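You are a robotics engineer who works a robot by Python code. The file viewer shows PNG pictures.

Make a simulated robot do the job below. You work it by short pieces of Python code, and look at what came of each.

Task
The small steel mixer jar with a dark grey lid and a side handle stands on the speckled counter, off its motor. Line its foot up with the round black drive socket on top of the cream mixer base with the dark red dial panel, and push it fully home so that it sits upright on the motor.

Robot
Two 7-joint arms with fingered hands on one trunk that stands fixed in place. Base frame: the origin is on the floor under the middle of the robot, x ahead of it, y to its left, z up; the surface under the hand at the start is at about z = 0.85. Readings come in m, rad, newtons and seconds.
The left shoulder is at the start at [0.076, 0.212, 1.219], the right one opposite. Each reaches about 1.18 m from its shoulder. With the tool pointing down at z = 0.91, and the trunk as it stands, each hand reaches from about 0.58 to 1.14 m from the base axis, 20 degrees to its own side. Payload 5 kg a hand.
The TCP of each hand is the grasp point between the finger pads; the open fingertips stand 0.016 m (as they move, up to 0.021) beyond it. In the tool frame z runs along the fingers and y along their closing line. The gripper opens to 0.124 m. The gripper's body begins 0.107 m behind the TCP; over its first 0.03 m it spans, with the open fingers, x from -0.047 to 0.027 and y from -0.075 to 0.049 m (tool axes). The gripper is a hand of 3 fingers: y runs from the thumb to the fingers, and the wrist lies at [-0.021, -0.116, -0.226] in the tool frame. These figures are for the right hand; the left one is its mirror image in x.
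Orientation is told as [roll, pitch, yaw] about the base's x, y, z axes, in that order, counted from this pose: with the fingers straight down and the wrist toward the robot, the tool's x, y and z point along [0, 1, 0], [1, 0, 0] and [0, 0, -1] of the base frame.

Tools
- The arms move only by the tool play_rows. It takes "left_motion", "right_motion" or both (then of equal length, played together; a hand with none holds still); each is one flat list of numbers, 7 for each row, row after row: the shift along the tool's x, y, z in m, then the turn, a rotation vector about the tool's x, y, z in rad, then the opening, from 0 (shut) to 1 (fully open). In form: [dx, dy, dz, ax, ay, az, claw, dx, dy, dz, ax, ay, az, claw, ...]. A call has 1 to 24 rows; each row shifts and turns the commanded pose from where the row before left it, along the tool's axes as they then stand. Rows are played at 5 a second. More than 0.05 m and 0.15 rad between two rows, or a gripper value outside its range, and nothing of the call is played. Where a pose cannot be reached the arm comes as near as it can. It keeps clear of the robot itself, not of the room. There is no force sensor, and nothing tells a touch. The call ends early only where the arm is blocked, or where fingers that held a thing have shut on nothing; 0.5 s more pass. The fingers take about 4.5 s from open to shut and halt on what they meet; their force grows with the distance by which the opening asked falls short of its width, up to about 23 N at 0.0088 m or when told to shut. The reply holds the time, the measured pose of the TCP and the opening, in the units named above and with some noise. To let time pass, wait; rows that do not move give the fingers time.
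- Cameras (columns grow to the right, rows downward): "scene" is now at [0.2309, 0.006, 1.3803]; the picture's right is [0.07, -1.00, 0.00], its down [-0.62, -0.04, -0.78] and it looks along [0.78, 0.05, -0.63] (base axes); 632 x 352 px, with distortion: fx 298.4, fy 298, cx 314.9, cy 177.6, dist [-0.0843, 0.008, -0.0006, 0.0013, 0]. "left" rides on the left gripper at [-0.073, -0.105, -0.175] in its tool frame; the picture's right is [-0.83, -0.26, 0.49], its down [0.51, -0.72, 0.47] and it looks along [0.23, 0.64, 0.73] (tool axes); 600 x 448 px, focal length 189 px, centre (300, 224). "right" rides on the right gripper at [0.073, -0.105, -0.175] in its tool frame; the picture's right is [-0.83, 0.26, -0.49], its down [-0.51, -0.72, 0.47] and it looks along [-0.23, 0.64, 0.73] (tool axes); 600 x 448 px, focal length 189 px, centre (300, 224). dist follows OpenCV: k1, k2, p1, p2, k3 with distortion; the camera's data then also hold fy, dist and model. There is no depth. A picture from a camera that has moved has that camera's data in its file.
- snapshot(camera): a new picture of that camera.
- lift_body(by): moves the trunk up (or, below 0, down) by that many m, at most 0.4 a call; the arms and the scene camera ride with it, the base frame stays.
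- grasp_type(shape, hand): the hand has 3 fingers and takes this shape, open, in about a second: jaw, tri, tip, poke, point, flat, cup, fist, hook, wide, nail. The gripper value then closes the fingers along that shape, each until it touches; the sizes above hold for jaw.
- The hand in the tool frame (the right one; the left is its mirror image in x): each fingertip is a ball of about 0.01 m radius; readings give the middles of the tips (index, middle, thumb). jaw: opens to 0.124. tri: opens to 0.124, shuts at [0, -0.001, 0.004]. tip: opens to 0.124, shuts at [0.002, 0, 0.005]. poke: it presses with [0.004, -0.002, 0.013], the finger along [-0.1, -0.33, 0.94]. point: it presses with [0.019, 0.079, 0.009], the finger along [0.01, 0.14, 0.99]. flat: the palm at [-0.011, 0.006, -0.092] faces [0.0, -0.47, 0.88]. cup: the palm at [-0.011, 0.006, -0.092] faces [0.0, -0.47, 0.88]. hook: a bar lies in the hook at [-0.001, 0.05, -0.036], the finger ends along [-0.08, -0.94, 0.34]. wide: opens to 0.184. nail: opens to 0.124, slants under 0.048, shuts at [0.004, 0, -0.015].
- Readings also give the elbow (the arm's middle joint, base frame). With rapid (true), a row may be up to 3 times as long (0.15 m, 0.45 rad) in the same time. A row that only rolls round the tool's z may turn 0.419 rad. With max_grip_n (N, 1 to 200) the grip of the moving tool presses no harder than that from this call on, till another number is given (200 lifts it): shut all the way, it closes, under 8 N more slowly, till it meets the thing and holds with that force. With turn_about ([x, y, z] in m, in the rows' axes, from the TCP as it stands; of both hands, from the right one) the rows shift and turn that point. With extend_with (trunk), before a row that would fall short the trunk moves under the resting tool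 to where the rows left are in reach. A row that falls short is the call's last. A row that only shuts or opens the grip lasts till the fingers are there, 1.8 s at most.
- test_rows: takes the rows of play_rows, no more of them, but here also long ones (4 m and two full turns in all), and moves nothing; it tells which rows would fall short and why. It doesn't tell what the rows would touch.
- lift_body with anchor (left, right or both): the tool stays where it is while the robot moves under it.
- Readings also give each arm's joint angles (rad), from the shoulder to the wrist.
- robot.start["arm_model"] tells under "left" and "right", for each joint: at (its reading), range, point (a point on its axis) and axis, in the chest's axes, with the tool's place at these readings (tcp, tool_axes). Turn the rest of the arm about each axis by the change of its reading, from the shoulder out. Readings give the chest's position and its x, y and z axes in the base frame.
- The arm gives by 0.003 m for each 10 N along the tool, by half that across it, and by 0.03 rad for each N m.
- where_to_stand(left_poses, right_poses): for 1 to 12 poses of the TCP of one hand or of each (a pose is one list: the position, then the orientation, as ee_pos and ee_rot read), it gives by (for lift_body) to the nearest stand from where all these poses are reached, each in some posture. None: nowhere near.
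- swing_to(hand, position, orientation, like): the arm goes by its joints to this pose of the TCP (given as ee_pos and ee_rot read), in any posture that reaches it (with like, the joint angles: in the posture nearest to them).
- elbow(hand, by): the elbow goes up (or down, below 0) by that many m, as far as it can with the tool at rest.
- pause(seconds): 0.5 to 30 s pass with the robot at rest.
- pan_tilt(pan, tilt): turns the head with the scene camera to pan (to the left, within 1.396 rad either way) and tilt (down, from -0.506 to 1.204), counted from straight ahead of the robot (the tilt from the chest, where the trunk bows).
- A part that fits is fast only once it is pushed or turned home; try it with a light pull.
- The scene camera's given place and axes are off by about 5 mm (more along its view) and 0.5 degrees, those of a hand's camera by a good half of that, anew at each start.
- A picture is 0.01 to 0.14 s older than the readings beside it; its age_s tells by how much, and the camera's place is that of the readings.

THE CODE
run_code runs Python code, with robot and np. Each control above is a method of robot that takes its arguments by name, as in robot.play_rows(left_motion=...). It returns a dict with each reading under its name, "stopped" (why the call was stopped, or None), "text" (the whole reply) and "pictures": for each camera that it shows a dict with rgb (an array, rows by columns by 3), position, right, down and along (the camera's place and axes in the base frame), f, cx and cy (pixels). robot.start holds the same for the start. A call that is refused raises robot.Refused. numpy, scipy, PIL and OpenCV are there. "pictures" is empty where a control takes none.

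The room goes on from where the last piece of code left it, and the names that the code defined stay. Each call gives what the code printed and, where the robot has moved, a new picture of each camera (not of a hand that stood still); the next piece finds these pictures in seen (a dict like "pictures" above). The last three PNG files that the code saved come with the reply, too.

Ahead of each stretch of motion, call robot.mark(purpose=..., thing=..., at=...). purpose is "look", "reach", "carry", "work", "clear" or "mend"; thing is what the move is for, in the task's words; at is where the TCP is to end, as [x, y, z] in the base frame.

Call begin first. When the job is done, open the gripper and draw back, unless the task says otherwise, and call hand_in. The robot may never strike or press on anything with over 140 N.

Request:
begin()

```text
The code runs in /workdir/runs/start0.
time_s: 0.0
left_ee_pos: [0.6415, 0.1864, 1.2744]
left_ee_rot: [0.0, -0.001, 0.0]
left_finger_gap: 0.1238
left_shape: jaw
left_fingertips: [[-0.0097, 0.0709, 0.004], [0.016, 0.0714, 0.0046], [-0.0004, -0.0724, 0.0024]]
left_joint angles: [1.974, 0.777, -0.745, 2.077, 1.215, -2.011, 1.002]
left_elbow: [0.4318, 0.5288, 1.2098]
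right_ee_pos: [0.7249, -0.4089, 1.2053]
right_ee_rot: [-0.001, 0.0, 0.001]
right_finger_gap: 0.1238
right_shape: jaw
right_fingertips: [[0.0086, 0.0703, 0.0037], [-0.0159, 0.0718, 0.005], [-0.0005, -0.0721, 0.0022]]
right_joint angles: [1.501, 0.752, -0.15, 1.845, 0.859, -2.009, 0.325]
right_elbow: [0.3944, -0.5334, 1.0554]
trunk travel left (down, up): [-0.414, 0.15]
chest position: [0.0581, 0.0008, 1.2285]
chest axes: [[0.8769, 0.0, -0.4807], [0.0, 1.0, 0.0], [0.4807, 0.0, 0.8769]]
head pan, tilt: [0.068, 0.677]
at 0 s; pictures: scene, right, left
```

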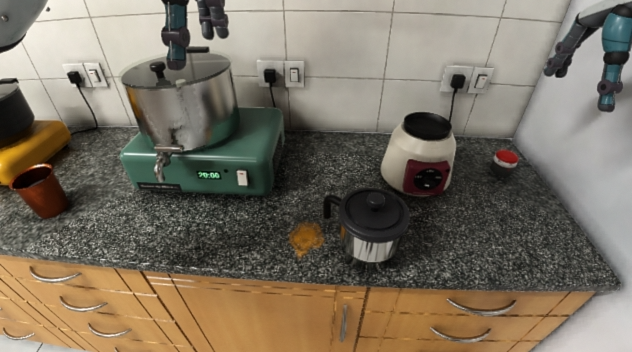

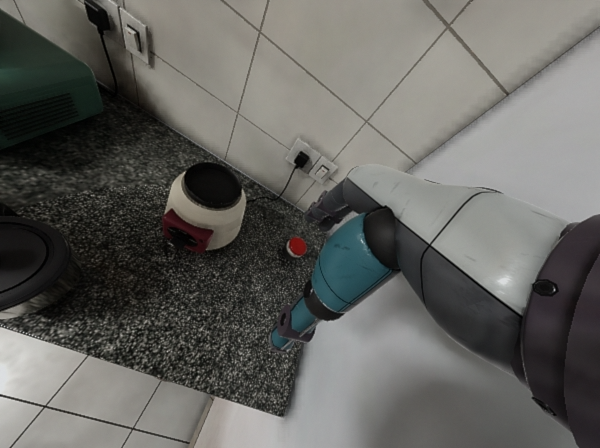

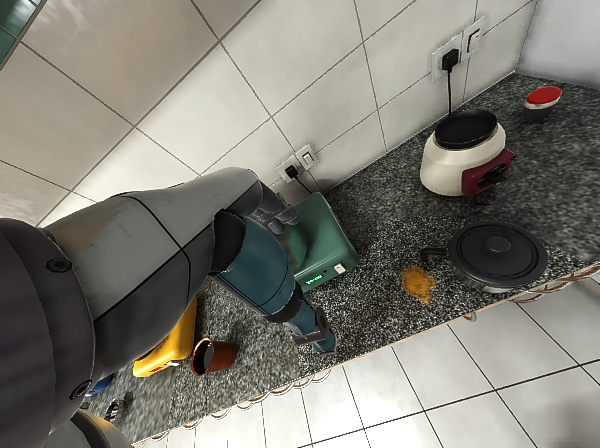

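```python
from PIL import Image
import cv2
S=robot.start
print(S.keys())
for k,p in S['pictures'].items():
    print(k,{a:(b if a!='rgb' else b.shape) for a,b in p.items()})
print(S['arm_model'])
def crop(p,box,s,name):
    im=Image.fromarray(np.asarray(p['rgb']).astype(np.uint8)).crop(box)
    im=im.resize((im.width*s,im.height*s),Image.BICUBIC); im.save(name)
crop(S['pictures']['scene'],(300,90,480,280),5,'a.png')
crop(S['pictures']['left'],(400,90,570,310),5,'b.png')
crop(S['pictures']['right'],(0,140,270,340),4,'c.png')
```

```text
dict_keys(['stopped', 'text', 'time_s', 'left_ee_pos', 'left_ee_rot', 'left_finger_gap', 'left_shape', 'left_fingertips', 'left_joint angles', 'left_elbow', 'right_ee_pos', 'right_ee_rot', 'right_finger_gap', 'right_shape', 'right_fingertips', 'right_joint angles', 'right_elbow', 'trunk travel left (down, up)', 'chest position', 'chest axes', 'head pan, tilt', 'pictures', 'arm_model'])
scene {'position': array([0.2309, 0.006 , 1.3803]), 'right': array([ 0.0677, -0.9977,  0.    ]), 'down': array([-0.6249, -0.0424, -0.7795]), 'along': array([ 0.7777,  0.0528, -0.6264]), 'f': 298.4, 'cx': 314.9, 'cy': 177.6, 'fy': 298.0, 'dist': array([-0.0843,  0.008 , -0.0006,  0.0013,  0.    ]), 'model': 'radial', 'age_s': 0.023, 'rgb': (352, 632, 3)}
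right {'position': array([ 0.6215, -0.3341,  1.3793]), 'right': array([ 0.2623, -0.8304,  0.4915]), 'down': array([-0.7217, -0.5069, -0.4714]), 'along': array([ 0.6406, -0.2311, -0.7322]), 'f': 188.9, 'cx': 300.0, 'cy': 224.0, 'age_s': 0.023, 'rgb': (448, 600, 3)}
left {'position': array([0.537 , 0.1108, 1.4497]), 'right': array([-0.2601, -0.8298, -0.4938]), 'down': array([-0.721 ,  0.507 , -0.4723]), 'along': array([ 0.6422,  0.2331, -0.7302]), 'f': 188.9, 'cx': 300.0, 'cy': 224.0, 'age_s': 0.047, 'rgb': (448, 600, 3)}
{'left': {'at': [1.97467, 0.77737, -0.74543, 2.07624, 1.21423, -2.0101, 1.00217], 'range': [[-1.15192, 2.96706], [-0.40143, 2.56563], [-2.56563, 2.56563], [0.03491, 2.51327], [-2.86234, 2.86234], [-2.00713, 2.00713], [-3.00197, 3.00197]], 'point': [[0.02, 0.1279, 0.0], [0.02, 0.2117, 0.0], [0.1141, 0.3124, 0.0402], [0.3389, 0.5299, 0.165], [0.3356, 0.4358, 0.2763], [0.2794, 0.2068, 0.4622], [0.3295, 0.2068, 0.4396]], 'axis': [[0.0, -1.0, 0.0], [-0.393, 0.0, 0.9196], [-0.6554, -0.7014, -0.2801], [0.7405, -0.5237, -0.4212], [0.1872, 0.7626, -0.6191], [-0.3464, -0.5385, -0.7681], [-0.9116, 0.0, 0.4111]], 'slides': [False, False, False, False, False, False, False], 'tcp': [0.4893, 0.1854, 0.3201], 'tool_axes': [[0.0, 1.0, 0.0], [0.8769, 0.0, 0.4806], [0.4806, 0.0, -0.8769]]}, 'right': {'at': [1.50168, 0.75276, -0.1494, 1.84464, 0.85853, -2.00835, 0.32515], 'range': [[-1.15192, 2.96706], [-0.40143, 2.56563], [-2.56563, 2.56563], [0.03491, 2.51327], [-2.86234, 2.86234], [-2.00713, 2.00713], [-3.00197, 3.00197]], 'point': [[0.02, -0.128, 0.0], [0.02, -0.2117, 0.0], [0.1245, -0.3098, -0.0072], [0.3744, -0.5349, 0.0111], [0.3965, -0.5166, 0.154], [0.3864, -0.4296, 0.4413], [0.4366, -0.4296, 0.4187]], 'axis': [[0.0, -1.0, 0.0], [-0.069, 0.0, -0.9976], [0.7281, -0.6836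, -0.0504], [-0.6641, -0.7217, 0.1951], [-0.0335, 0.2894, 0.9566], [0.1313, -0.9476, 0.2913], [0.9116, 0.0, -0.411]], 'slides': [False, False, False, False, False, False, False], 'tcp': [0.5964, -0.4083, 0.2992], 'tool_axes': [[0.0, 1.0, 0.0], [0.8769, 0.0, 0.4807], [0.4807, 0.0, -0.8769]]}}
at 0 s; pictures: a.png, b.png, c.png
```

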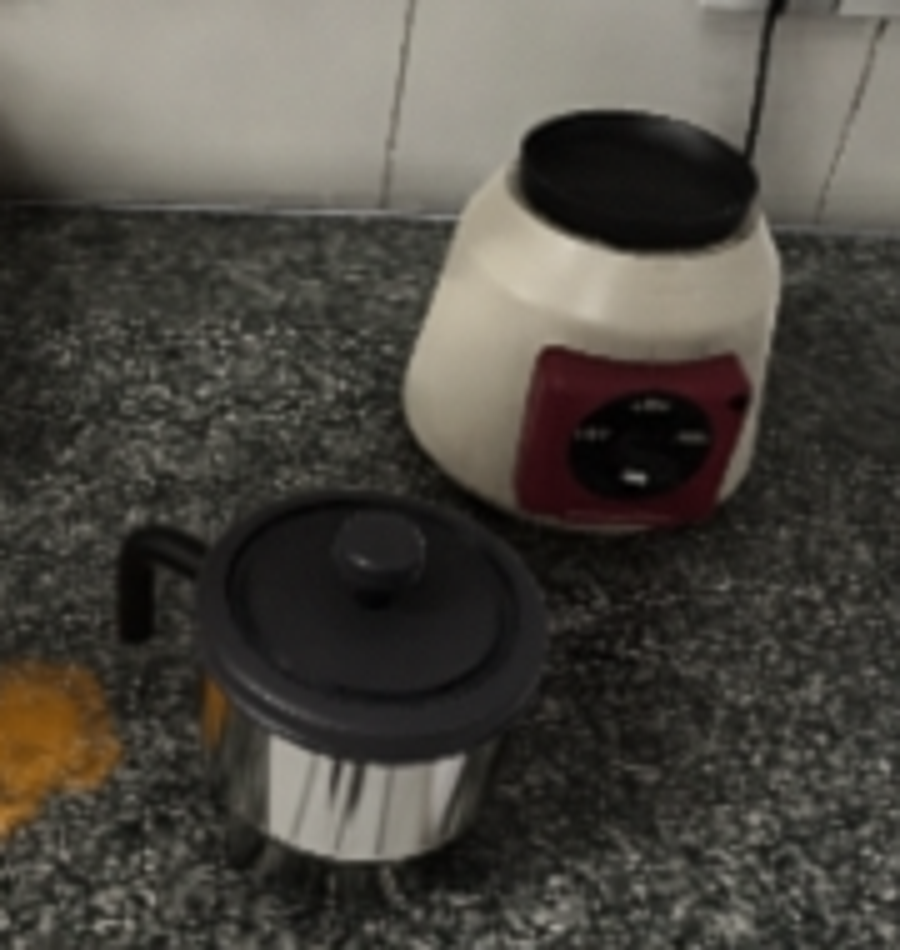

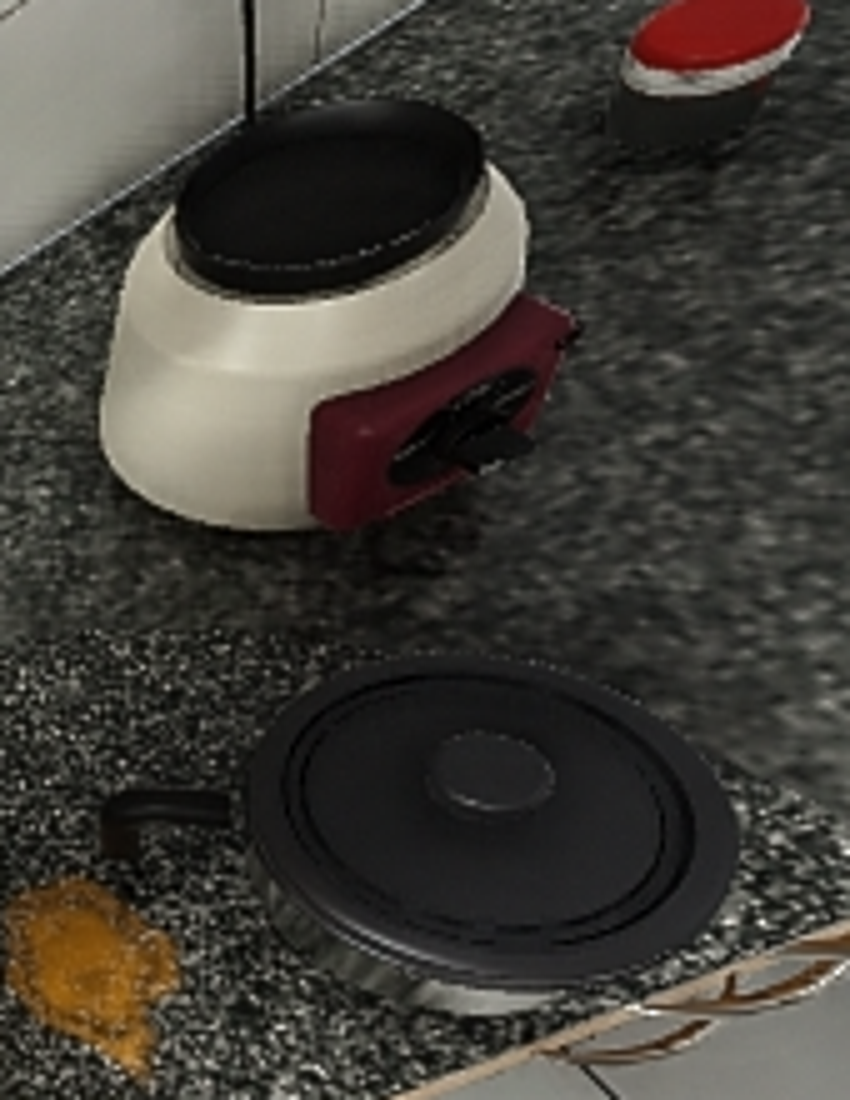

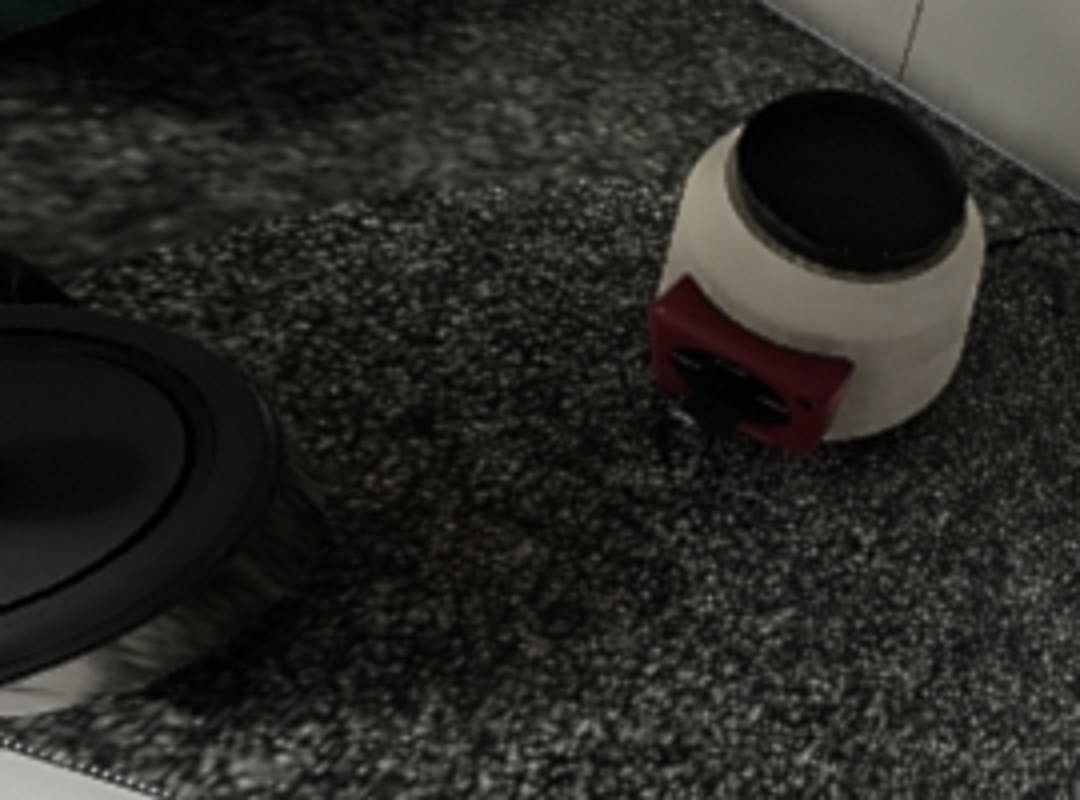

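```python
def avg(cam,n=6):
    ims=[]
    for i in range(n):
        r=robot.snapshot(camera=cam); p=r['pictures'][cam]; ims.append(np.asarray(p['rgb']).astype(float))
    p=dict(p); p['rgb']=np.mean(ims,0); return p
P0={c:avg(c) for c in ['scene','left','right']}
def crop(p,box,s,name,g=0.55):
    a=np.asarray(p['rgb']).astype(float)
    a=a[box[1]:box[3],box[0]:box[2]]
    a=cv2.resize(a,None,fx=s,fy=s,interpolation=cv2.INTER_CUBIC).clip(0,255)
    a=(255*(a/255)**g).astype(np.uint8)
    if name: Image.fromarray(a).save(name)
    return a
crop(P0['scene'],(310,175,420,285),9,'a.png')
crop(P0['scene'],(370,100,470,200),9,'b.png')
crop(P0['left'],(410,100,560,310),6,'c.png')
for c in P0: print(P0[c]['position'],P0[c]['along'])
```

```text
[0.2309 0.006  1.3803] [ 0.7777  0.0528 -0.6264]
[0.537  0.1108 1.4497] [ 0.6422  0.2331 -0.7302]
[ 0.6215 -0.3341  1.3793] [ 0.6406 -0.2311 -0.7322]
at 0 s; pictures: a.png, b.png, c.png
```

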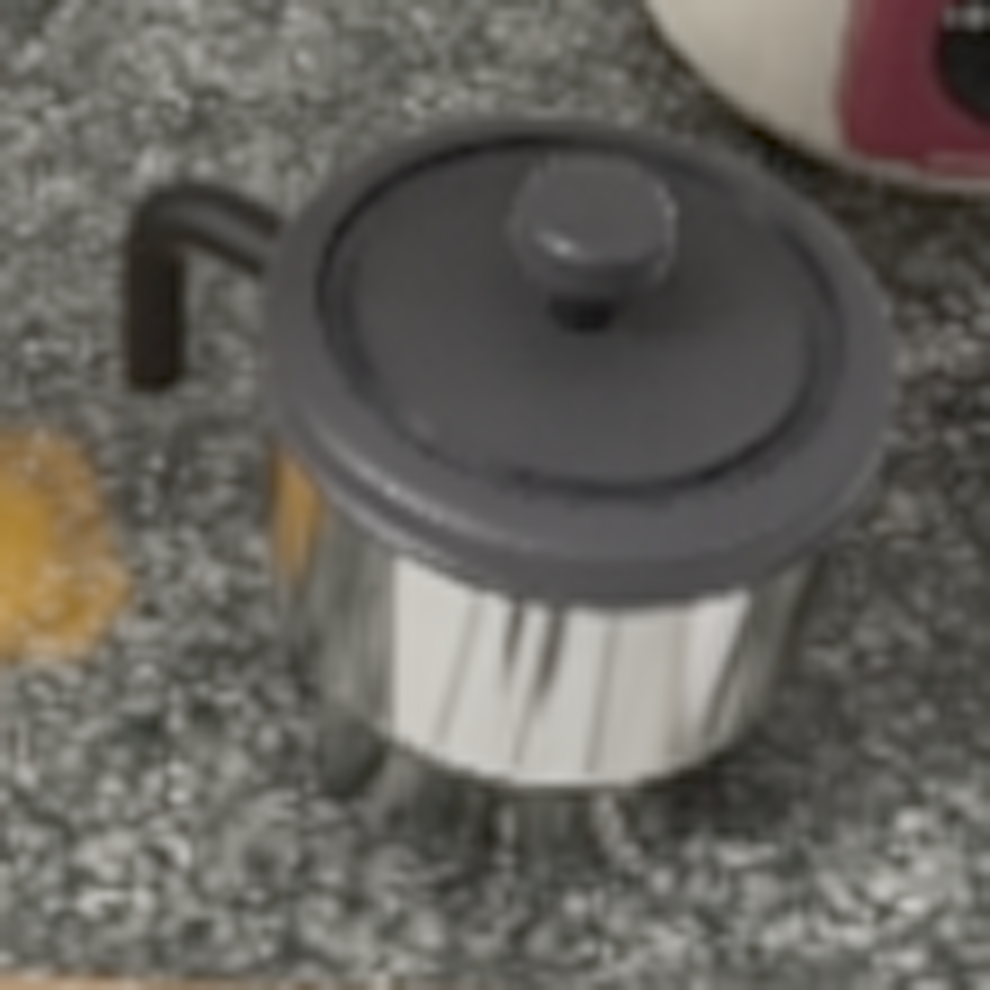

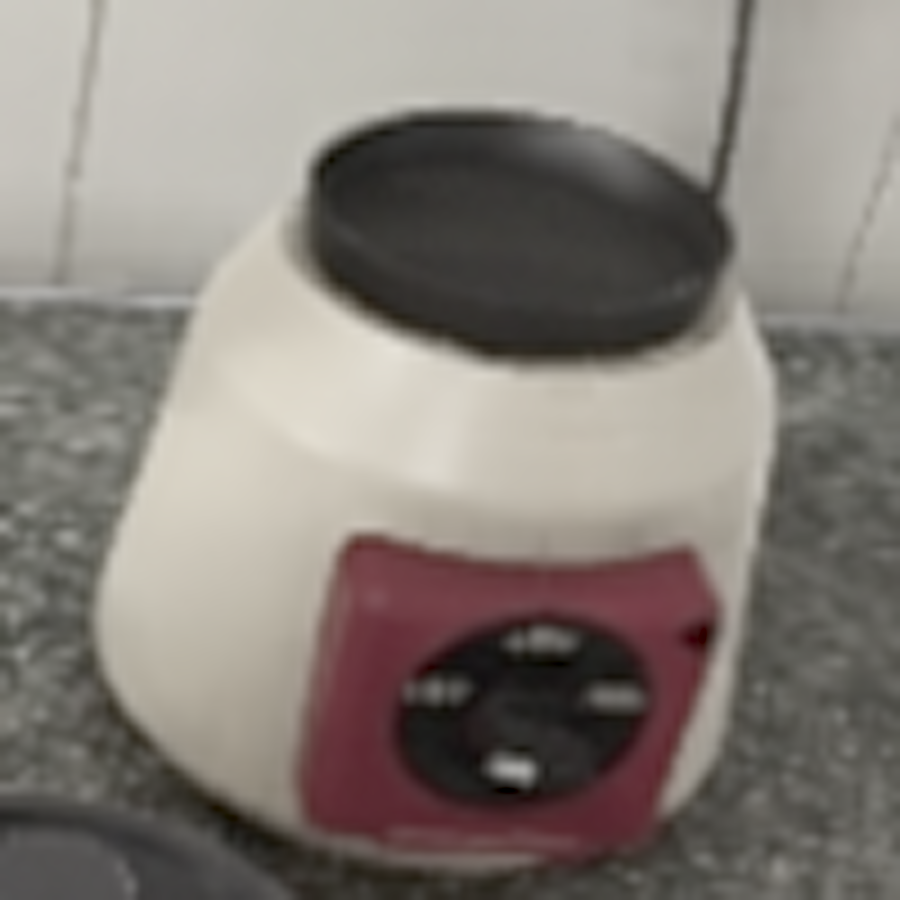

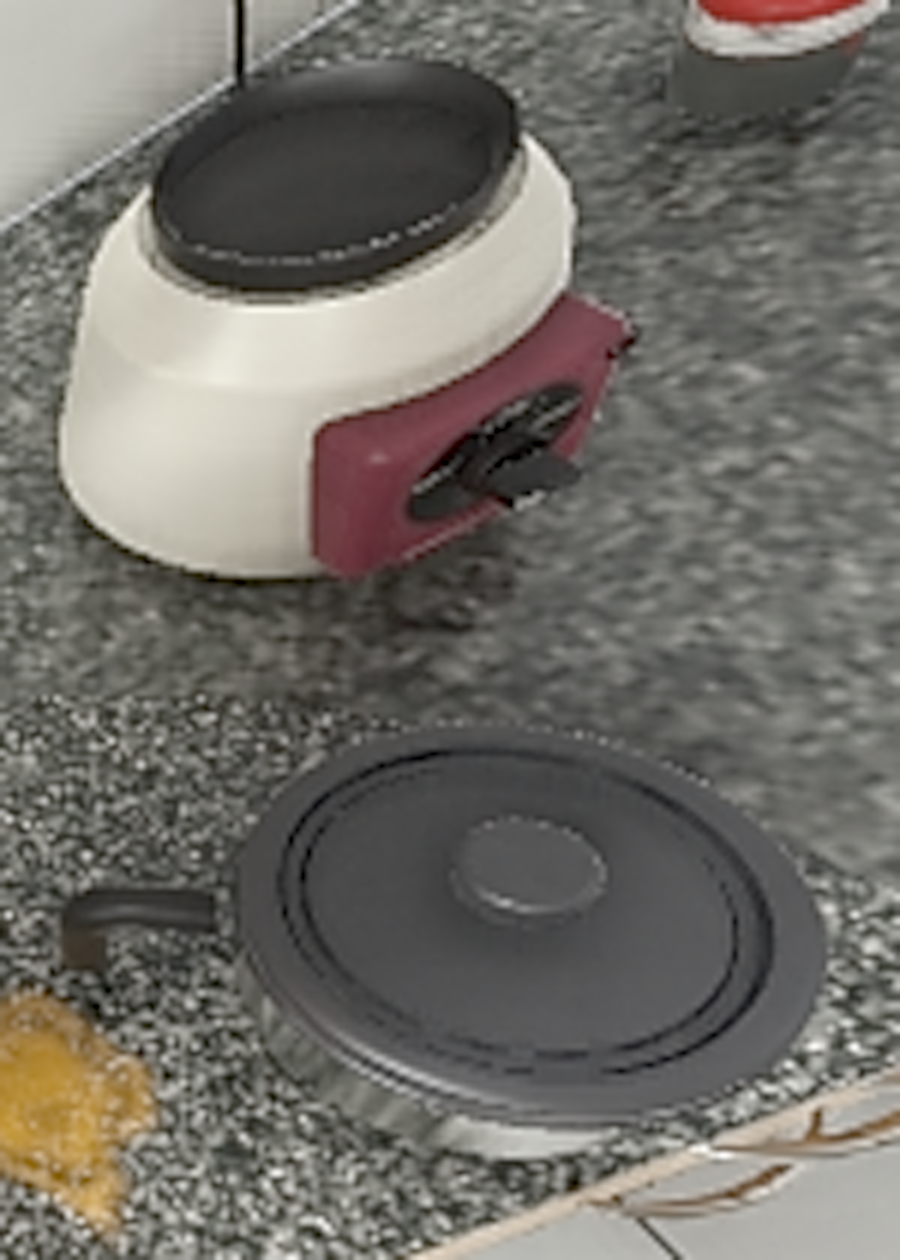

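```python
from scipy.optimize import least_squares
from scipy.spatial.transform import Rotation as Rot
def proj(p,X):
    X=np.atleast_2d(np.array(X,float))-p['position']
    x=X@p['right']; y=X@p['down']; z=X@p['along']; x=x/z; y=y/z
    if 'dist' in p:
        k1,k2,p1,p2,k3=p['dist']; r2=x*x+y*y; k=1+k1*r2+k2*r2**2+k3*r2**3
        x,y=x*k+2*p1*x*y+p2*(r2+2*x*x), y*k+p1*(r2+2*y*y)+2*p2*x*y
    return np.stack([p['cx']+p['f']*x,p['cy']+p.get('fy',p['f'])*y],1)
def ray(p,uv):
    u,v=uv
    if 'dist' in p:
        K=np.array([[p['f'],0,p['cx']],[0,p['fy'],p['cy']],[0,0,1]])
        x,y=cv2.undistortPoints(np.array([[[u,v]]],float),K,np.array(p['dist']))[0,0]
    else: x,y=(u-p['cx'])/p['f'],(v-p['cy'])/p['f']
    d=p['right']*x+p['down']*y+p['along']; return d/np.linalg.norm(d)
def tri(obs):
    A=np.zeros((3,3));b=np.zeros(3)
    for p,uv in obs:
        d=ray(p,uv);M=np.eye(3)-np.outer(d,d);A+=M;b+=M@p['position']
    X=np.linalg.solve(A,b)
    return X.round(4),[ (proj(p,X)[0]-uv).round(1) for p,uv in obs]
def onz(p,uv,z):
    d=ray(p,uv); return (p['position']+d*(z-p['position'][2])/d[2]).round(4)
def cp(box,s,uv): return np.array([box[0]+(uv[0]+.5)/s-.5, box[1]+(uv[1]+.5)/s-.5])
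sc,L,R=P0['scene'],P0['left'],P0['right']
A=lambda *uv:cp((310,175),9,uv); B=lambda *uv:cp((370,100),9,uv); C=lambda *uv:cp((410,100),6,uv)
print('knob',tri([(sc,A(597,207)),(L,C(531,864))]))
print('lid',tri([(sc,A(583,305)),(L,C(522,905))]))
print('socket',tri([(sc,B(522,212)),(L,C(336,160)),(R,cp((0,140),4,(853,172)))]))
print('handle corner',tri([(sc,A(165,215)),(L,C(88,912))]))
print('handle end',tri([(sc,A(155,375)),(L,C(85,960))]))
print('spill tip',tri([(sc,(299.5,257)),(L,C(108,1235))]))
crop(R,(150,145,265,265),8,'a.png')
crop(R,(0,190,110,340),6,'b.png')
crop(sc,(270,190,370,300),8,'c.png')
```

```text
knob (array([ 0.634 , -0.0801,  1.0175]), [array([ 1.8, -0.9]), array([-1.7,  1.6])])
lid (array([ 0.63  , -0.08  ,  0.9939]), [array([ 1.8, -0.8]), array([-1.6,  1.5])])
socket (array([ 0.893 , -0.228 ,  1.0347]), [array([ 1.3, -0.5]), array([-1.4,  0.8]), array([-0.5,  0.3])])
handle corner (array([0.6988, 0.0074, 0.9495]), [array([ 1.3, -0.5]), array([-0.8,  0.9])])
handle end (array([0.6995, 0.0087, 0.8941]), [array([ 1. , -0.4]), array([-0.7,  0.7])])
spill tip (array([0.6087, 0.0622, 0.8609]), [array([ 0.9, -0.2]), array([-0.6,  0.6])])
at 0 s; pictures: a.png, b.png, c.png
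```

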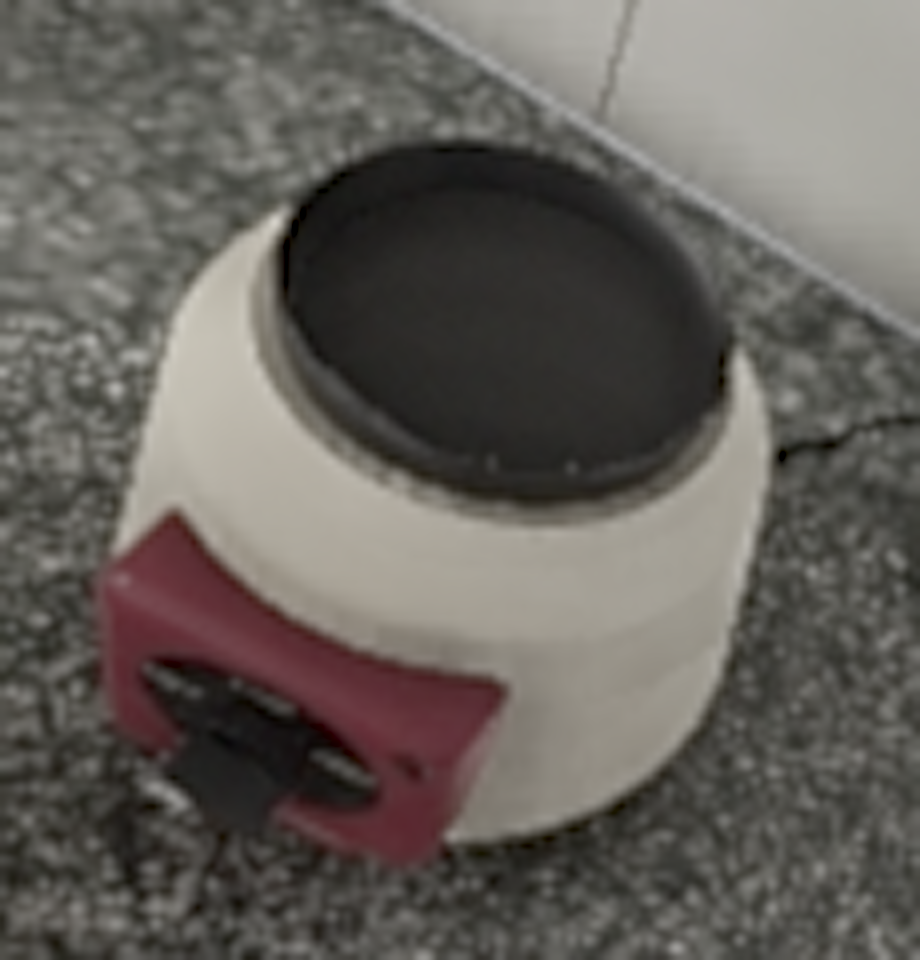

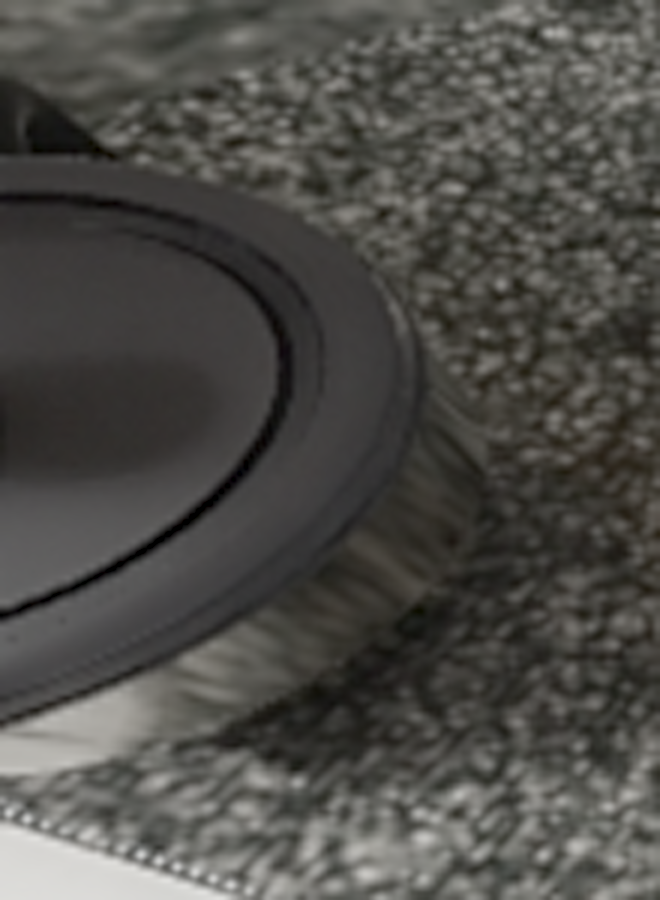

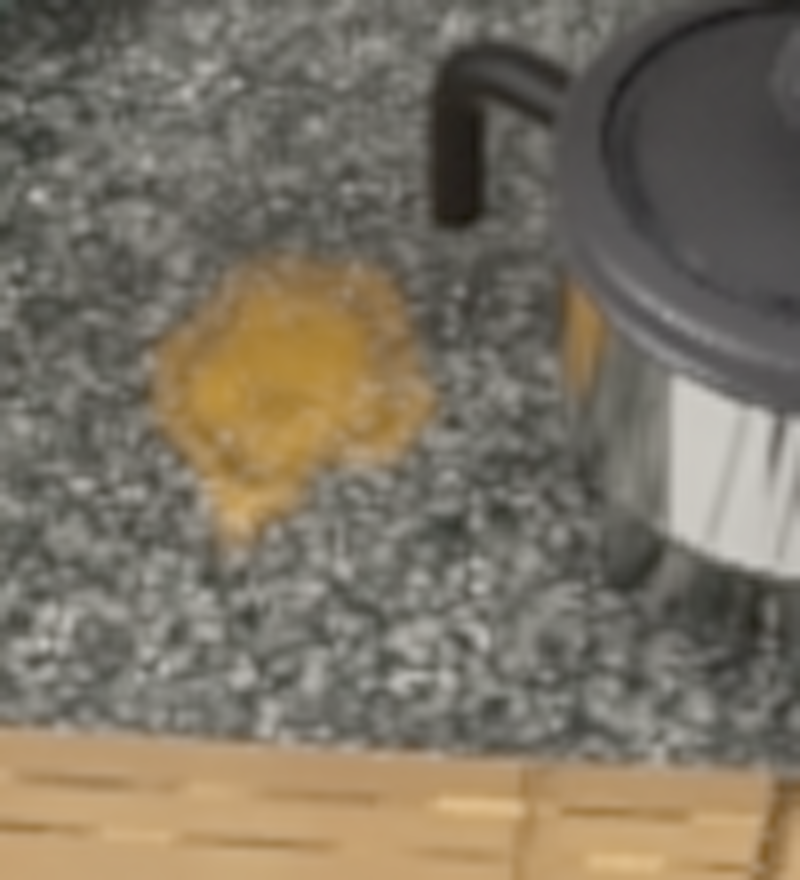

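```python
for uv in [(285,415),(303,345),(330,232),(0,327),(150,375)]: print('R',uv,onz(R,uv,0.855))
for uv in [(215,397),(192,447)]: print('Rfloor',uv,onz(R,uv,0.0))
for uv in [(620,287),(512,139),(365,286),(0,255),(300,131)]: print('S',uv,onz(sc,uv,0.855))
print(onz(L,(516,72),0.855))
print(tri([(sc,(512,139)),(L,(516,72))]))
def ortho(p,z,x0=0.5,x1=1.12,y0=-0.6,y1=0.3,res=0.001):
    xs=np.arange(x1,x0,-res); ys=np.arange(y1,y0,-res)
    X,Y=np.meshgrid(xs,ys,indexing='ij')
    uv=proj(p,np.stack([X.ravel(),Y.ravel(),np.full(X.size,z)],1)).reshape(*X.shape,2).astype(np.float32)
    return cv2.remap(np.asarray(p['rgb']).astype(np.float32),uv[...,0],uv[...,1],cv2.INTER_CUBIC).clip(0,255)
for p,n in [(sc,'a'),(L,'b'),(R,'c')]:
    Image.fromarray((255*(ortho(p,0.855)/255)**0.6).astype(np.uint8)).save(n+'.png')
```

```text
R (285, 415) [ 0.5753 -0.6188  0.855 ]
R (303, 345) [ 0.7147 -0.6248  0.855 ]
R (330, 232) [ 1.1284 -0.6331  0.855 ]
R (0, 327) [ 0.5713 -0.0938  0.855 ]
R (150, 375) [ 0.5709 -0.326   0.855 ]
Rfloor (215, 397) [ 0.4837 -0.6544  0.    ]
Rfloor (192, 447) [ 0.304  -0.6458  0.    ]
S (620, 287) [ 0.5629 -0.605   0.855 ]
S (512, 139) [ 1.1451 -0.6236  0.855 ]
S (365, 286) [ 0.552  -0.0701  0.855 ]
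S (0, 255) [0.5464 0.7605 0.855 ]
S (300, 131) [1.1396 0.12   0.855 ]
[ 1.1383 -0.6197  0.855 ]
(array([ 1.1339, -0.6152,  0.8603]), [array([-0.3,  0.3]), array([ 0.4, -0.5])])
at 0 s; pictures: a.png, b.png, c.png
```

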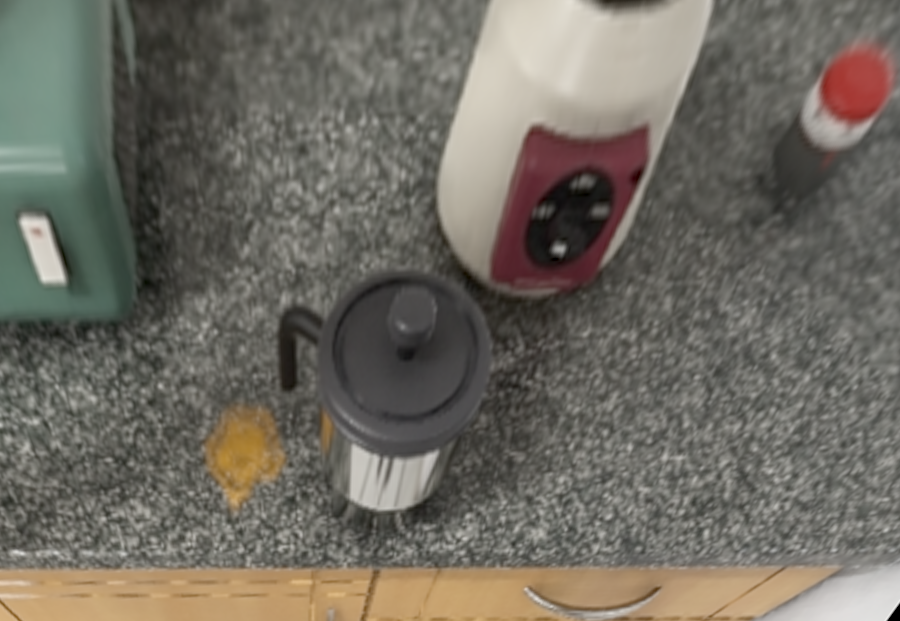

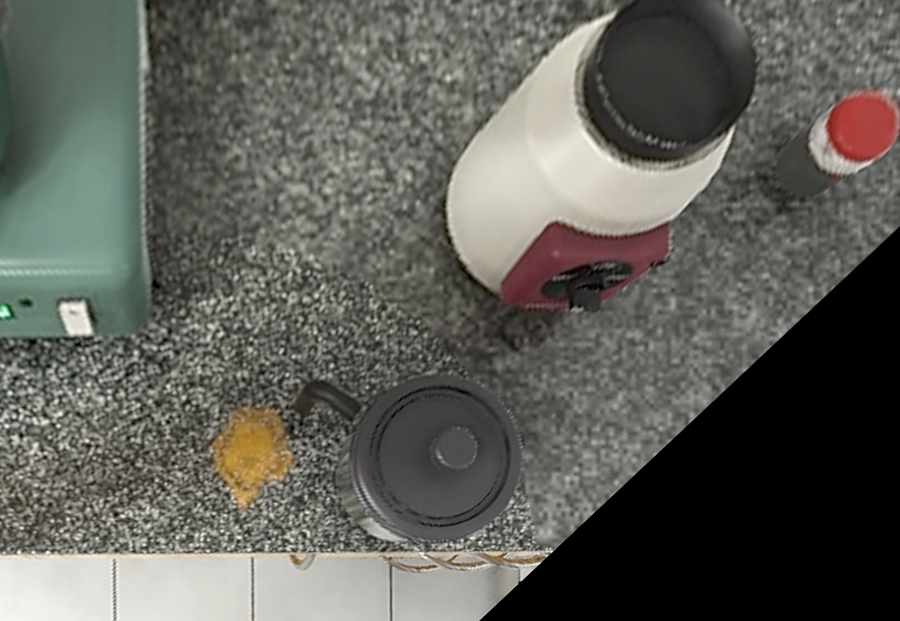

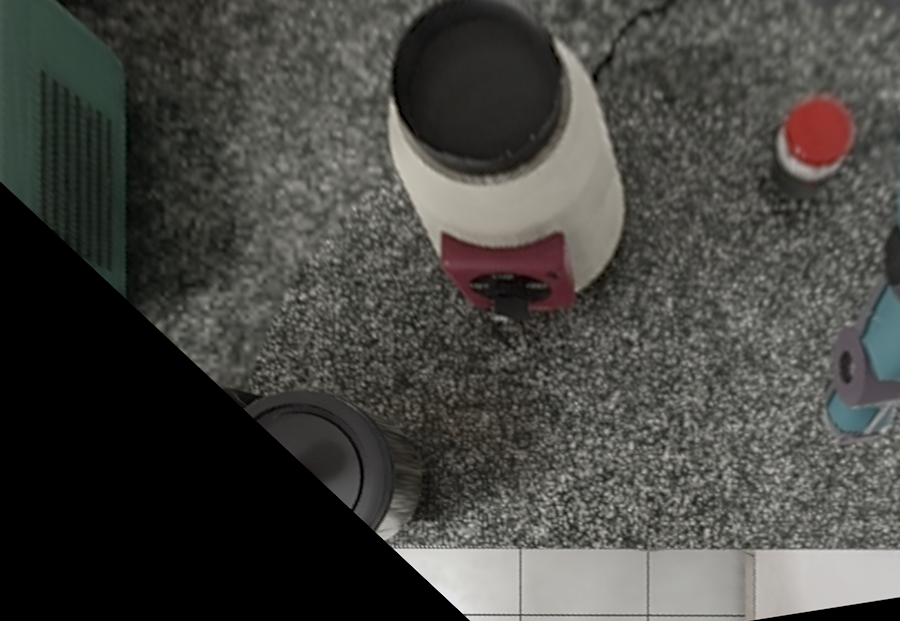

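```python
def hp(a,s=2.0):
    g=np.log(a.mean(2)+10).astype(np.float32)
    return cv2.GaussianBlur(g,(0,0),s)-cv2.GaussianBlur(g,(0,0),7)
def match(pa,pb,z=0.855,x1=1.12,y1=0.3,w=24,m=20,th=0.5,step=30):
    a=ortho(pa,z);b=ortho(pb,z);ha,hb=hp(a),hp(b);out=[]
    for i in range(w+m,a.shape[0]-w-m,step):
        for j in range(w+m,a.shape[1]-w-m,step):
            if x1-(i+w)*.001<0.585: continue
            pa_=a[i-w:i+w+1,j-w:j+w+1]; pb_=b[i-w:i+w+1,j-w:j+w+1]
            if (pa_.sum(2)==0).mean()>0.02 or (pb_.sum(2)==0).mean()>0.02: continue
            T=ha[i-w:i+w+1,j-w:j+w+1]; Sx=hb[i-w-m:i+w+m+1,j-w-m:j+w+m+1]
            r=cv2.matchTemplate(Sx,T,cv2.TM_CCOEFF_NORMED)
            k=np.unravel_index(r.argmax(),r.shape)
            if r[k]<th or min(k)==0 or max(k)==2*m: continue
            r2=r.copy(); r2[max(0,k[0]-5):k[0]+6,max(0,k[1]-5):k[1]+6]=-1
            if r2.max()>r[k]-0.12: continue
            f=lambda l,c,rr:0.5*(l-rr)/(l-2*c+rr)
            di=k[0]-m+f(*r[k[0]-1:k[0]+2,k[1]]); dj=k[1]-m+f(*r[k[0],k[1]-1:k[1]+2])
            Xa=[x1-i*.001,y1-j*.001,z]; Xb=[x1-(i+di)*.001,y1-(j+dj)*.001,z]
            out.append((proj(pa,Xa)[0],proj(pb,Xb)[0],np.array(Xa),np.array(Xb)-Xa,r[k]))
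    return out
M={}
for a,b in [('scene','left'),('scene','right'),('left','right')]:
    M[a,b]=match(P0[a],P0[b]); print(a,b,len(M[a,b]))
    for o in M[a,b][::max(1,len(M[a,b])//12)]: print('  ',o[2][:2].round(2),(o[3][:2]*1000).round(1),round(float(o[4]),2))
```

```text
scene left 202
   [1.08 0.14] [-2.7 -8.2] 0.72
   [1.05 0.05] [-2.3 -6. ] 0.89
   [ 1.02 -0.1 ] [-3.  -5.4] 0.83
   [0.96 0.05] [-2.5 -6.3] 0.69
   [ 0.93 -0.43] [ 0.1 -5. ] 0.77
   [ 0.9  -0.46] [-0.  -4.9] 0.9
   [ 0.87 -0.46] [ 0.6 -5.1] 0.88
   [0.81 0.14] [-1.8 -7.5] 0.74
   [ 0.78 -0.22] [ 0.4 -6.4] 0.82
   [ 0.75 -0.22] [ 0.4 -6.6] 0.86
   [ 0.72 -0.28] [ 0.9 -6.9] 0.89
   [ 0.69 -0.31] [ 1.1 -6.8] 0.87
   [0.63 0.2 ] [-0.6 -8.1] 0.94
scene right 202
   [1.08 0.14] [ 1.2 -5.7] 0.8
   [1.05 0.02] [ 1.  -4.4] 0.88
   [0.99 0.11] [ 1.3 -5.1] 0.75
   [ 0.96 -0.4 ] [-1.8 -1.7] 0.81
   [ 0.93 -0.52] [-2.9 -0.9] 0.62
   [ 0.9  -0.52] [-1.8 -0.6] 0.75
   [ 0.87 -0.52] [-1.7 -0.7] 0.78
   [ 0.84 -0.55] [-1.3 -0.7] 0.75
   [ 0.78 -0.22] [ 1.  -2.1] 0.85
   [ 0.75 -0.31] [ 0.9 -1.7] 0.93
   [ 0.72 -0.46] [ 0.  -0.8] 0.93
   [ 0.66 -0.22] [ 1.8 -1.8] 0.96
   [ 0.63 -0.28] [ 1.6 -1.4] 0.96
left right 158
   [1.08 0.11] [4.  1.1] 0.93
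   [1.05 0.08] [3.8 1.3] 0.94
   [ 1.02 -0.01] [3.  1.6] 0.95
   [0.96 0.02] [3.2 2.1] 0.98
   [ 0.93 -0.46] [-2.1  3.7] 0.71
   [ 0.9  -0.49] [-1.8  3.9] 0.78
   [ 0.87 -0.43] [-1.1  4.4] 0.84
   [ 0.84 -0.13] [1.9 3.1] 0.63
   [ 0.81 -0.07] [2.4 3.7] 0.89
   [0.78 0.02] [3.3 3.6] 0.89
   [ 0.78 -0.37] [-0.6  4.7] 0.87
   [ 0.75 -0.34] [-0.1  5. ] 0.85
   [ 0.63 -0.22] [1.1 5.8] 0.68
at 0 s; pictures: none, as the robot has not moved
```

```python
def corr(p,d):
    # d: 3 shift + 3 rotvec, in the camera's own axes
    q=dict(p); Rm=np.stack([p['right'],p['down'],p['along']],1)
    q['position']=p['position']+Rm@d[:3]
    Rn=Rm@Rot.from_rotvec(d[3:6]).as_matrix()
    q['right'],q['down'],q['along']=Rn.T; return q
def rays(p,uv):
    uv=np.array(uv,float).reshape(-1,2)
    if 'dist' in p:
        K=np.array([[p['f'],0,p['cx']],[0,p['fy'],p['cy']],[0,0,1]])
        xy=cv2.undistortPoints(uv[:,None,:],K,np.array(p['dist']))[:,0]
    else: xy=(uv-[p['cx'],p['cy']])/p['f']
    d=xy[:,:1]*p['right']+xy[:,1:]*p['down']+p['along']; return d/np.linalg.norm(d,axis=1,keepdims=True)
def onzs(p,uv,z):
    d=rays(p,uv); return p['position']+d*((z-p['position'][2])/d[:,2])[:,None]
names=['scene','left','right']
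sig=np.array([.004,.004,.006,.007,.007,.007]+[.0025,.0025,.003,.005,.005,.005]*2)
MM={k:(np.array([o[0] for o in v]),np.array([o[1] for o in v])) for k,v in M.items()}
def res(x,off=0):
    c={n:corr(P0[n],x[6*i:6*i+6]) for i,n in enumerate(names)}; z=x[18]
    r=[x[:18]/sig]
    for (a,b),(ua,ub) in MM.items():
        e=(proj(c[b],onzs(c[a],ua+off,z))-ub-off).ravel()/0.3
        r.append(np.sign(e)*np.sqrt(np.log1p(e*e)))
    return np.concatenate(r)
for off in [0.5,0]:
    s=least_squares(res,np.r_[np.zeros(18),0.855],x_scale=0.003,args=(off,))
    print(off,s.cost,(s.x[:18]*1000).round(1).reshape(3,6),s.x[18],np.median(abs(s.fun[18:]))*.3)
    print(np.sqrt(np.diag(np.linalg.inv(s.jac.T@s.jac)))*1000)
X0=s.x
CC={n:corr(P0[n],X0[6*i:6*i+6]) for i,n in enumerate(names)}
sc,L,R=CC['scene'],CC['left'],CC['right']
print('knob',tri([(sc,A(597,207)),(L,C(531,864))]))
print('lid',tri([(sc,A(583,305)),(L,C(522,905))]))
print('socket',tri([(sc,B(522,212)),(L,C(336,160)),(R,cp((0,140),4,(853,172)))]))
print('handle corner',tri([(sc,A(165,215)),(L,C(88,912))]))
print('handle end',tri([(sc,A(155,375)),(L,C(85,960))]))
```

```text
0.5 70.42402409224745 [[ 4.5 -2.3  2.8 -2.8 -0.8  1.6]
 [-2.   0.9  0.5  3.2  0.6  5.1]
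 [-0.3  1.4 -0.2  1.  -5.8 -3.2]] 0.8572112821758486 0.050390006623490864
[1.97942925 2.16409645 2.41804421 0.48740905 2.29541017 1.8128634
 2.09536684 1.79140037 2.0222039  1.6100359  1.51505832 2.13690177
 2.20212641 1.83419524 2.23491035 1.59852569 1.58347761 2.15795256
 4.2334237 ]
0 72.65551784017734 [[ 5.1 -2.6  3.1 -3.7 -1.5  1.9]
 [-2.1  1.1  1.2  0.6  1.7  5.5]
 [-0.1  1.6 -0.8  0.7 -6.3 -2.5]] 0.8585133107810459 0.053308279748549486
[1.97768063 2.16292304 2.41686234 0.48898019 2.29521205 1.81397403
 2.0962862  1.79212669 2.02273948 1.61058914 1.51366549 2.13969096
 2.20293284 1.83455748 2.23340625 1.59810551 1.58505056 2.15879576
 4.22554134]
knob (array([ 0.634 , -0.0808,  1.0164]), [array([ 0.1, -0. ]), array([-0.1,  0.1])])
lid (array([ 0.6299, -0.0806,  0.9929]), [array([ 0.1, -0. ]), array([-0.1,  0.1])])
socket (array([ 0.8893, -0.2271,  1.0348]), [array([ 0.2, -0.4]), array([-0.3,  0.2]), array([-0.1,  0.4])])
handle corner (array([0.6995, 0.0067, 0.9477]), [array([-0.3,  0.1]), array([ 0.2, -0.2])])
handle end (array([0.7001, 0.0081, 0.8925]), [array([-0.4,  0.2]), array([ 0.3, -0.3])])
at 0 s; pictures: none, as the robot has not moved
```

```python
s=least_squares(lambda x:np.r_[res(x),(x[18]-0.851)/0.004],X0,x_scale=0.003); X0=s.x; print(X0[18])
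CC={n:corr(P0[n],X0[6*i:6*i+6]) for i,n in enumerate(names)}
sc,L,R=CC['scene'],CC['left'],CC['right']
def circ(c,r,n=360):
    t=np.linspace(0,2*np.pi,n); return np.stack([c[0]+r*np.cos(t),c[1]+r*np.sin(t),np.full(n,c[2])],1)
def fitc(obs,x0,fix=None):
    def f(x):
        r=[]
        for p,uv in obs:
            X=onzs(p,uv,x[2]); r.append((np.linalg.norm(X[:,:2]-x[:2],axis=1)-x[3])*1000)
        if fix is not None: r.append((x[:2]-fix)*1e5)
        return np.concatenate(r)
    s=least_squares(f,x0); return s.x.round(4),np.std(s.fun).round(2)
Ra=lambda *uv:cp((150,145),8,uv); Rb=lambda *uv:cp((0,190),6,uv)
print('socket top',fitc([(sc,[B(*u) for u in [(311,175),(345,133),(400,113),(470,108),(560,119),(650,153),(705,195),(733,245)]]),
 (L,[C(*u) for u in [(151,200),(170,148),(215,104),(290,70),(380,58),(460,67),(505,92),(519,125)]]),
 (R,[Ra(*u) for u in [(283,245),(310,192),(375,152),(460,140),(560,160),(650,212),(705,275),(729,345)]])],[.89,-.227,1.03,.055]))
print('socket bottom',fitc([(sc,[B(*u) for u in [(325,275),(380,316),(460,347),(550,359),(640,347),(695,320)]]),
 (L,[C(*u) for u in [(170,260),(215,283),(280,290),(370,275),(440,243),(490,198)]]),
 (R,[Ra(*u) for u in [(290,345),(340,420),(420,475),(530,500),(630,485),(700,430)]])],[.89,-.227,1.02,.055]))
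print('groove outer',fitc([(sc,[A(*u) for u in [(322,290),(345,220),(420,160),(520,137),(650,150)]]),
 (L,[C(*u) for u in [(280,890),(300,820),(370,768),(470,748),(580,760),(690,810),(760,885),(772,960),(730,1030),(630,1072),(330,990)]]),
 (R,[Rb(*u) for u in [(20,197),(130,207),(230,243),(300,298),(323,360)]])],[.63,-.08,.99,.05]))
print('groove inner',fitc([(sc,[A(*u) for u in [(350,310),(390,400),(520,478),(620,490),(740,462),(810,380)]]),
 (L,[C(*u) for u in [(302,890),(330,820),(350,980),(450,1038),(570,1056),(680,1030),(736,950),(715,875)]]),
 (R,[Rb(*u) for u in [(160,237),(250,285),(285,370),(255,460),(160,540),(20,607)]])],[.63,-.08,.99,.05]))
print('lid outer',fitc([(sc,[A(*u) for u in [(265,300),(300,210),(400,140),(540,113),(700,143),(820,220),(890,350)]]),
 (L,[C(*u) for u in [(234,890),(265,815),(350,752),(480,726),(620,745),(740,802),(810,880),(826,960),(790,1040),(700,1100)]]),
 (R,[Rb(*u) for u in [(20,155),(150,163),(280,200),(370,262),(412,350)]])],[.63,-.08,.99,.06]))
print('body bottom',fitc([(sc,[A(*u) for u in [(395,735),(450,768),(550,787),(650,780),(720,752)]]),
 (L,[C(*u) for u in [(350,1110),(440,1148),(520,1158),(590,1148)]]),
 (R,[Rb(*u) for u in [(20,773),(130,752),(270,705),(400,610),(478,520)]])],[.63,-.08,.9,.06]))
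```

```text
0.8545428694844869
socket top (array([ 0.898 , -0.2283,  1.0307,  0.0555]), np.float64(1.07))
socket bottom (array([ 0.899 , -0.2286,  1.0133,  0.0544]), np.float64(0.54))
groove outer (array([ 0.6346, -0.0807,  0.9843,  0.0545]), np.float64(0.54))
groove inner (array([ 0.6352, -0.0807,  0.9824,  0.0484]), np.float64(0.37))
lid outer (array([ 0.6356, -0.0809,  0.9803,  0.0656]), np.float64(0.98))
body bottom (array([ 0.6344, -0.081 ,  0.9035,  0.0608]), np.float64(0.69))
at 0 s; pictures: none, as the robot has not moved
```

```python
def over(p,box,s,name,curves,g=0.55):
    a=crop(p,box,s,None,g).copy()
    cols=[(255,0,0),(0,255,0),(0,120,255),(255,255,0),(255,0,255),(0,255,255)]
    for k,X in enumerate(curves):
        uv=(proj(p,X)-box[:2]+.5)*s-.5
        for u in uv[::(4 if len(uv)>100 else 1)]:
            if np.all(np.abs(u)<5000): cv2.circle(a,(int(round(u[0])),int(round(u[1]))),1 if len(uv)>10 else 4,cols[k%6],-1)
    Image.fromarray(a).save(name)
J=np.array([0.635,-0.0808]); K=np.array([0.8985,-0.2284]); ZT=0.8545
over(sc,(310,175,420,285),9,'a.png',[circ([*J,.9035],.0608),circ([*J,ZT],.05),circ([*J,.972],.065),circ([*J,.972],.0608)])
over(sc,(370,100,470,200),9,'b.png',[circ([*K,1.031],.055),circ([*K,1.0135],.0545),circ([*K,1.015],.051),circ([*K,ZT+.015],.085)])
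crop(sc,(335,235,410,285),13,'c.png',0.45)

AM=S['arm_model']['right']
def fk(q,st=S,am=AM):
    Rm=np.eye(3);t=np.zeros(3);pts=[]
    for i in range(7):
        p=np.array(am['point'][i]);a=np.array(am['axis'][i]);a=a/np.linalg.norm(a)
        pts.append(Rm@p+t)
        Ri=Rot.from_rotvec(a*(q[i]-am['at'][i])).as_matrix()
        t=t+Rm@(p-Ri@p);Rm=Rm@Ri
    Cx=np.array(st['chest axes']).T;c0=np.array(st['chest position'])
    return Cx@(Rm@np.array(am['tcp'])+t)+c0, Cx@Rm@np.array(am['tool_axes']).T, np.array(pts)@Cx.T+c0
print(*[x.round(3) for x in fk(S['right_joint angles'])],sep='\n')
R0=np.array([[0,1,0],[1,0,0],[0,0,-1]],float).T
def rpy2R(e): return Rot.from_euler('xyz',e).as_matrix()@R0
def R2rpy(Rm): return Rot.from_matrix(Rm@R0.T).as_euler('xyz')
def sideR(h,pit):
    h,pit=np.radians([h,pit]); z=np.array([np.cos(h)*np.cos(pit),np.sin(h)*np.cos(pit),-np.sin(pit)]); y=np.array([np.sin(h),-np.cos(h),0]); return np.stack([np.cross(y,z),y,z],1)
for h in [0,20,35,50]:
  for pit in [0,20,40]:
    e=R2rpy(sideR(h,pit)).tolist()
    r=robot.where_to_stand(right_poses=[[*J,0.94]+e,[*J,1.15]+e,[*K,1.15]+e,[*K,1.10]+e])
    print(h,pit,r['text'][:150])
```

```text
[ 0.725 -0.407  1.203]
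[[-0.001  1.    -0.002]
 [ 1.     0.001 -0.   ]
 [-0.    -0.002 -1.   ]]
[[ 0.076 -0.127  1.219]
 [ 0.076 -0.211  1.219]
 [ 0.164 -0.309  1.162]
 [ 0.392 -0.534  1.058]
 [ 0.48  -0.515  1.173]
 [ 0.609 -0.428  1.429]
 [ 0.642 -0.428  1.385]]
0 0 by: -0.2
0 20 by: 0.0
0 40 by: 0.0
20 0 by: None
20 20 by: 0.0
20 40 by: 0.0
35 0 by: 0.1
35 20 by: 0.1
35 40 by: 0.0
50 0 by: 0.1
50 20 by: 0.1
50 40 by: 0.0
at 0 s; pictures: scene, a.png, b.png, c.png
```

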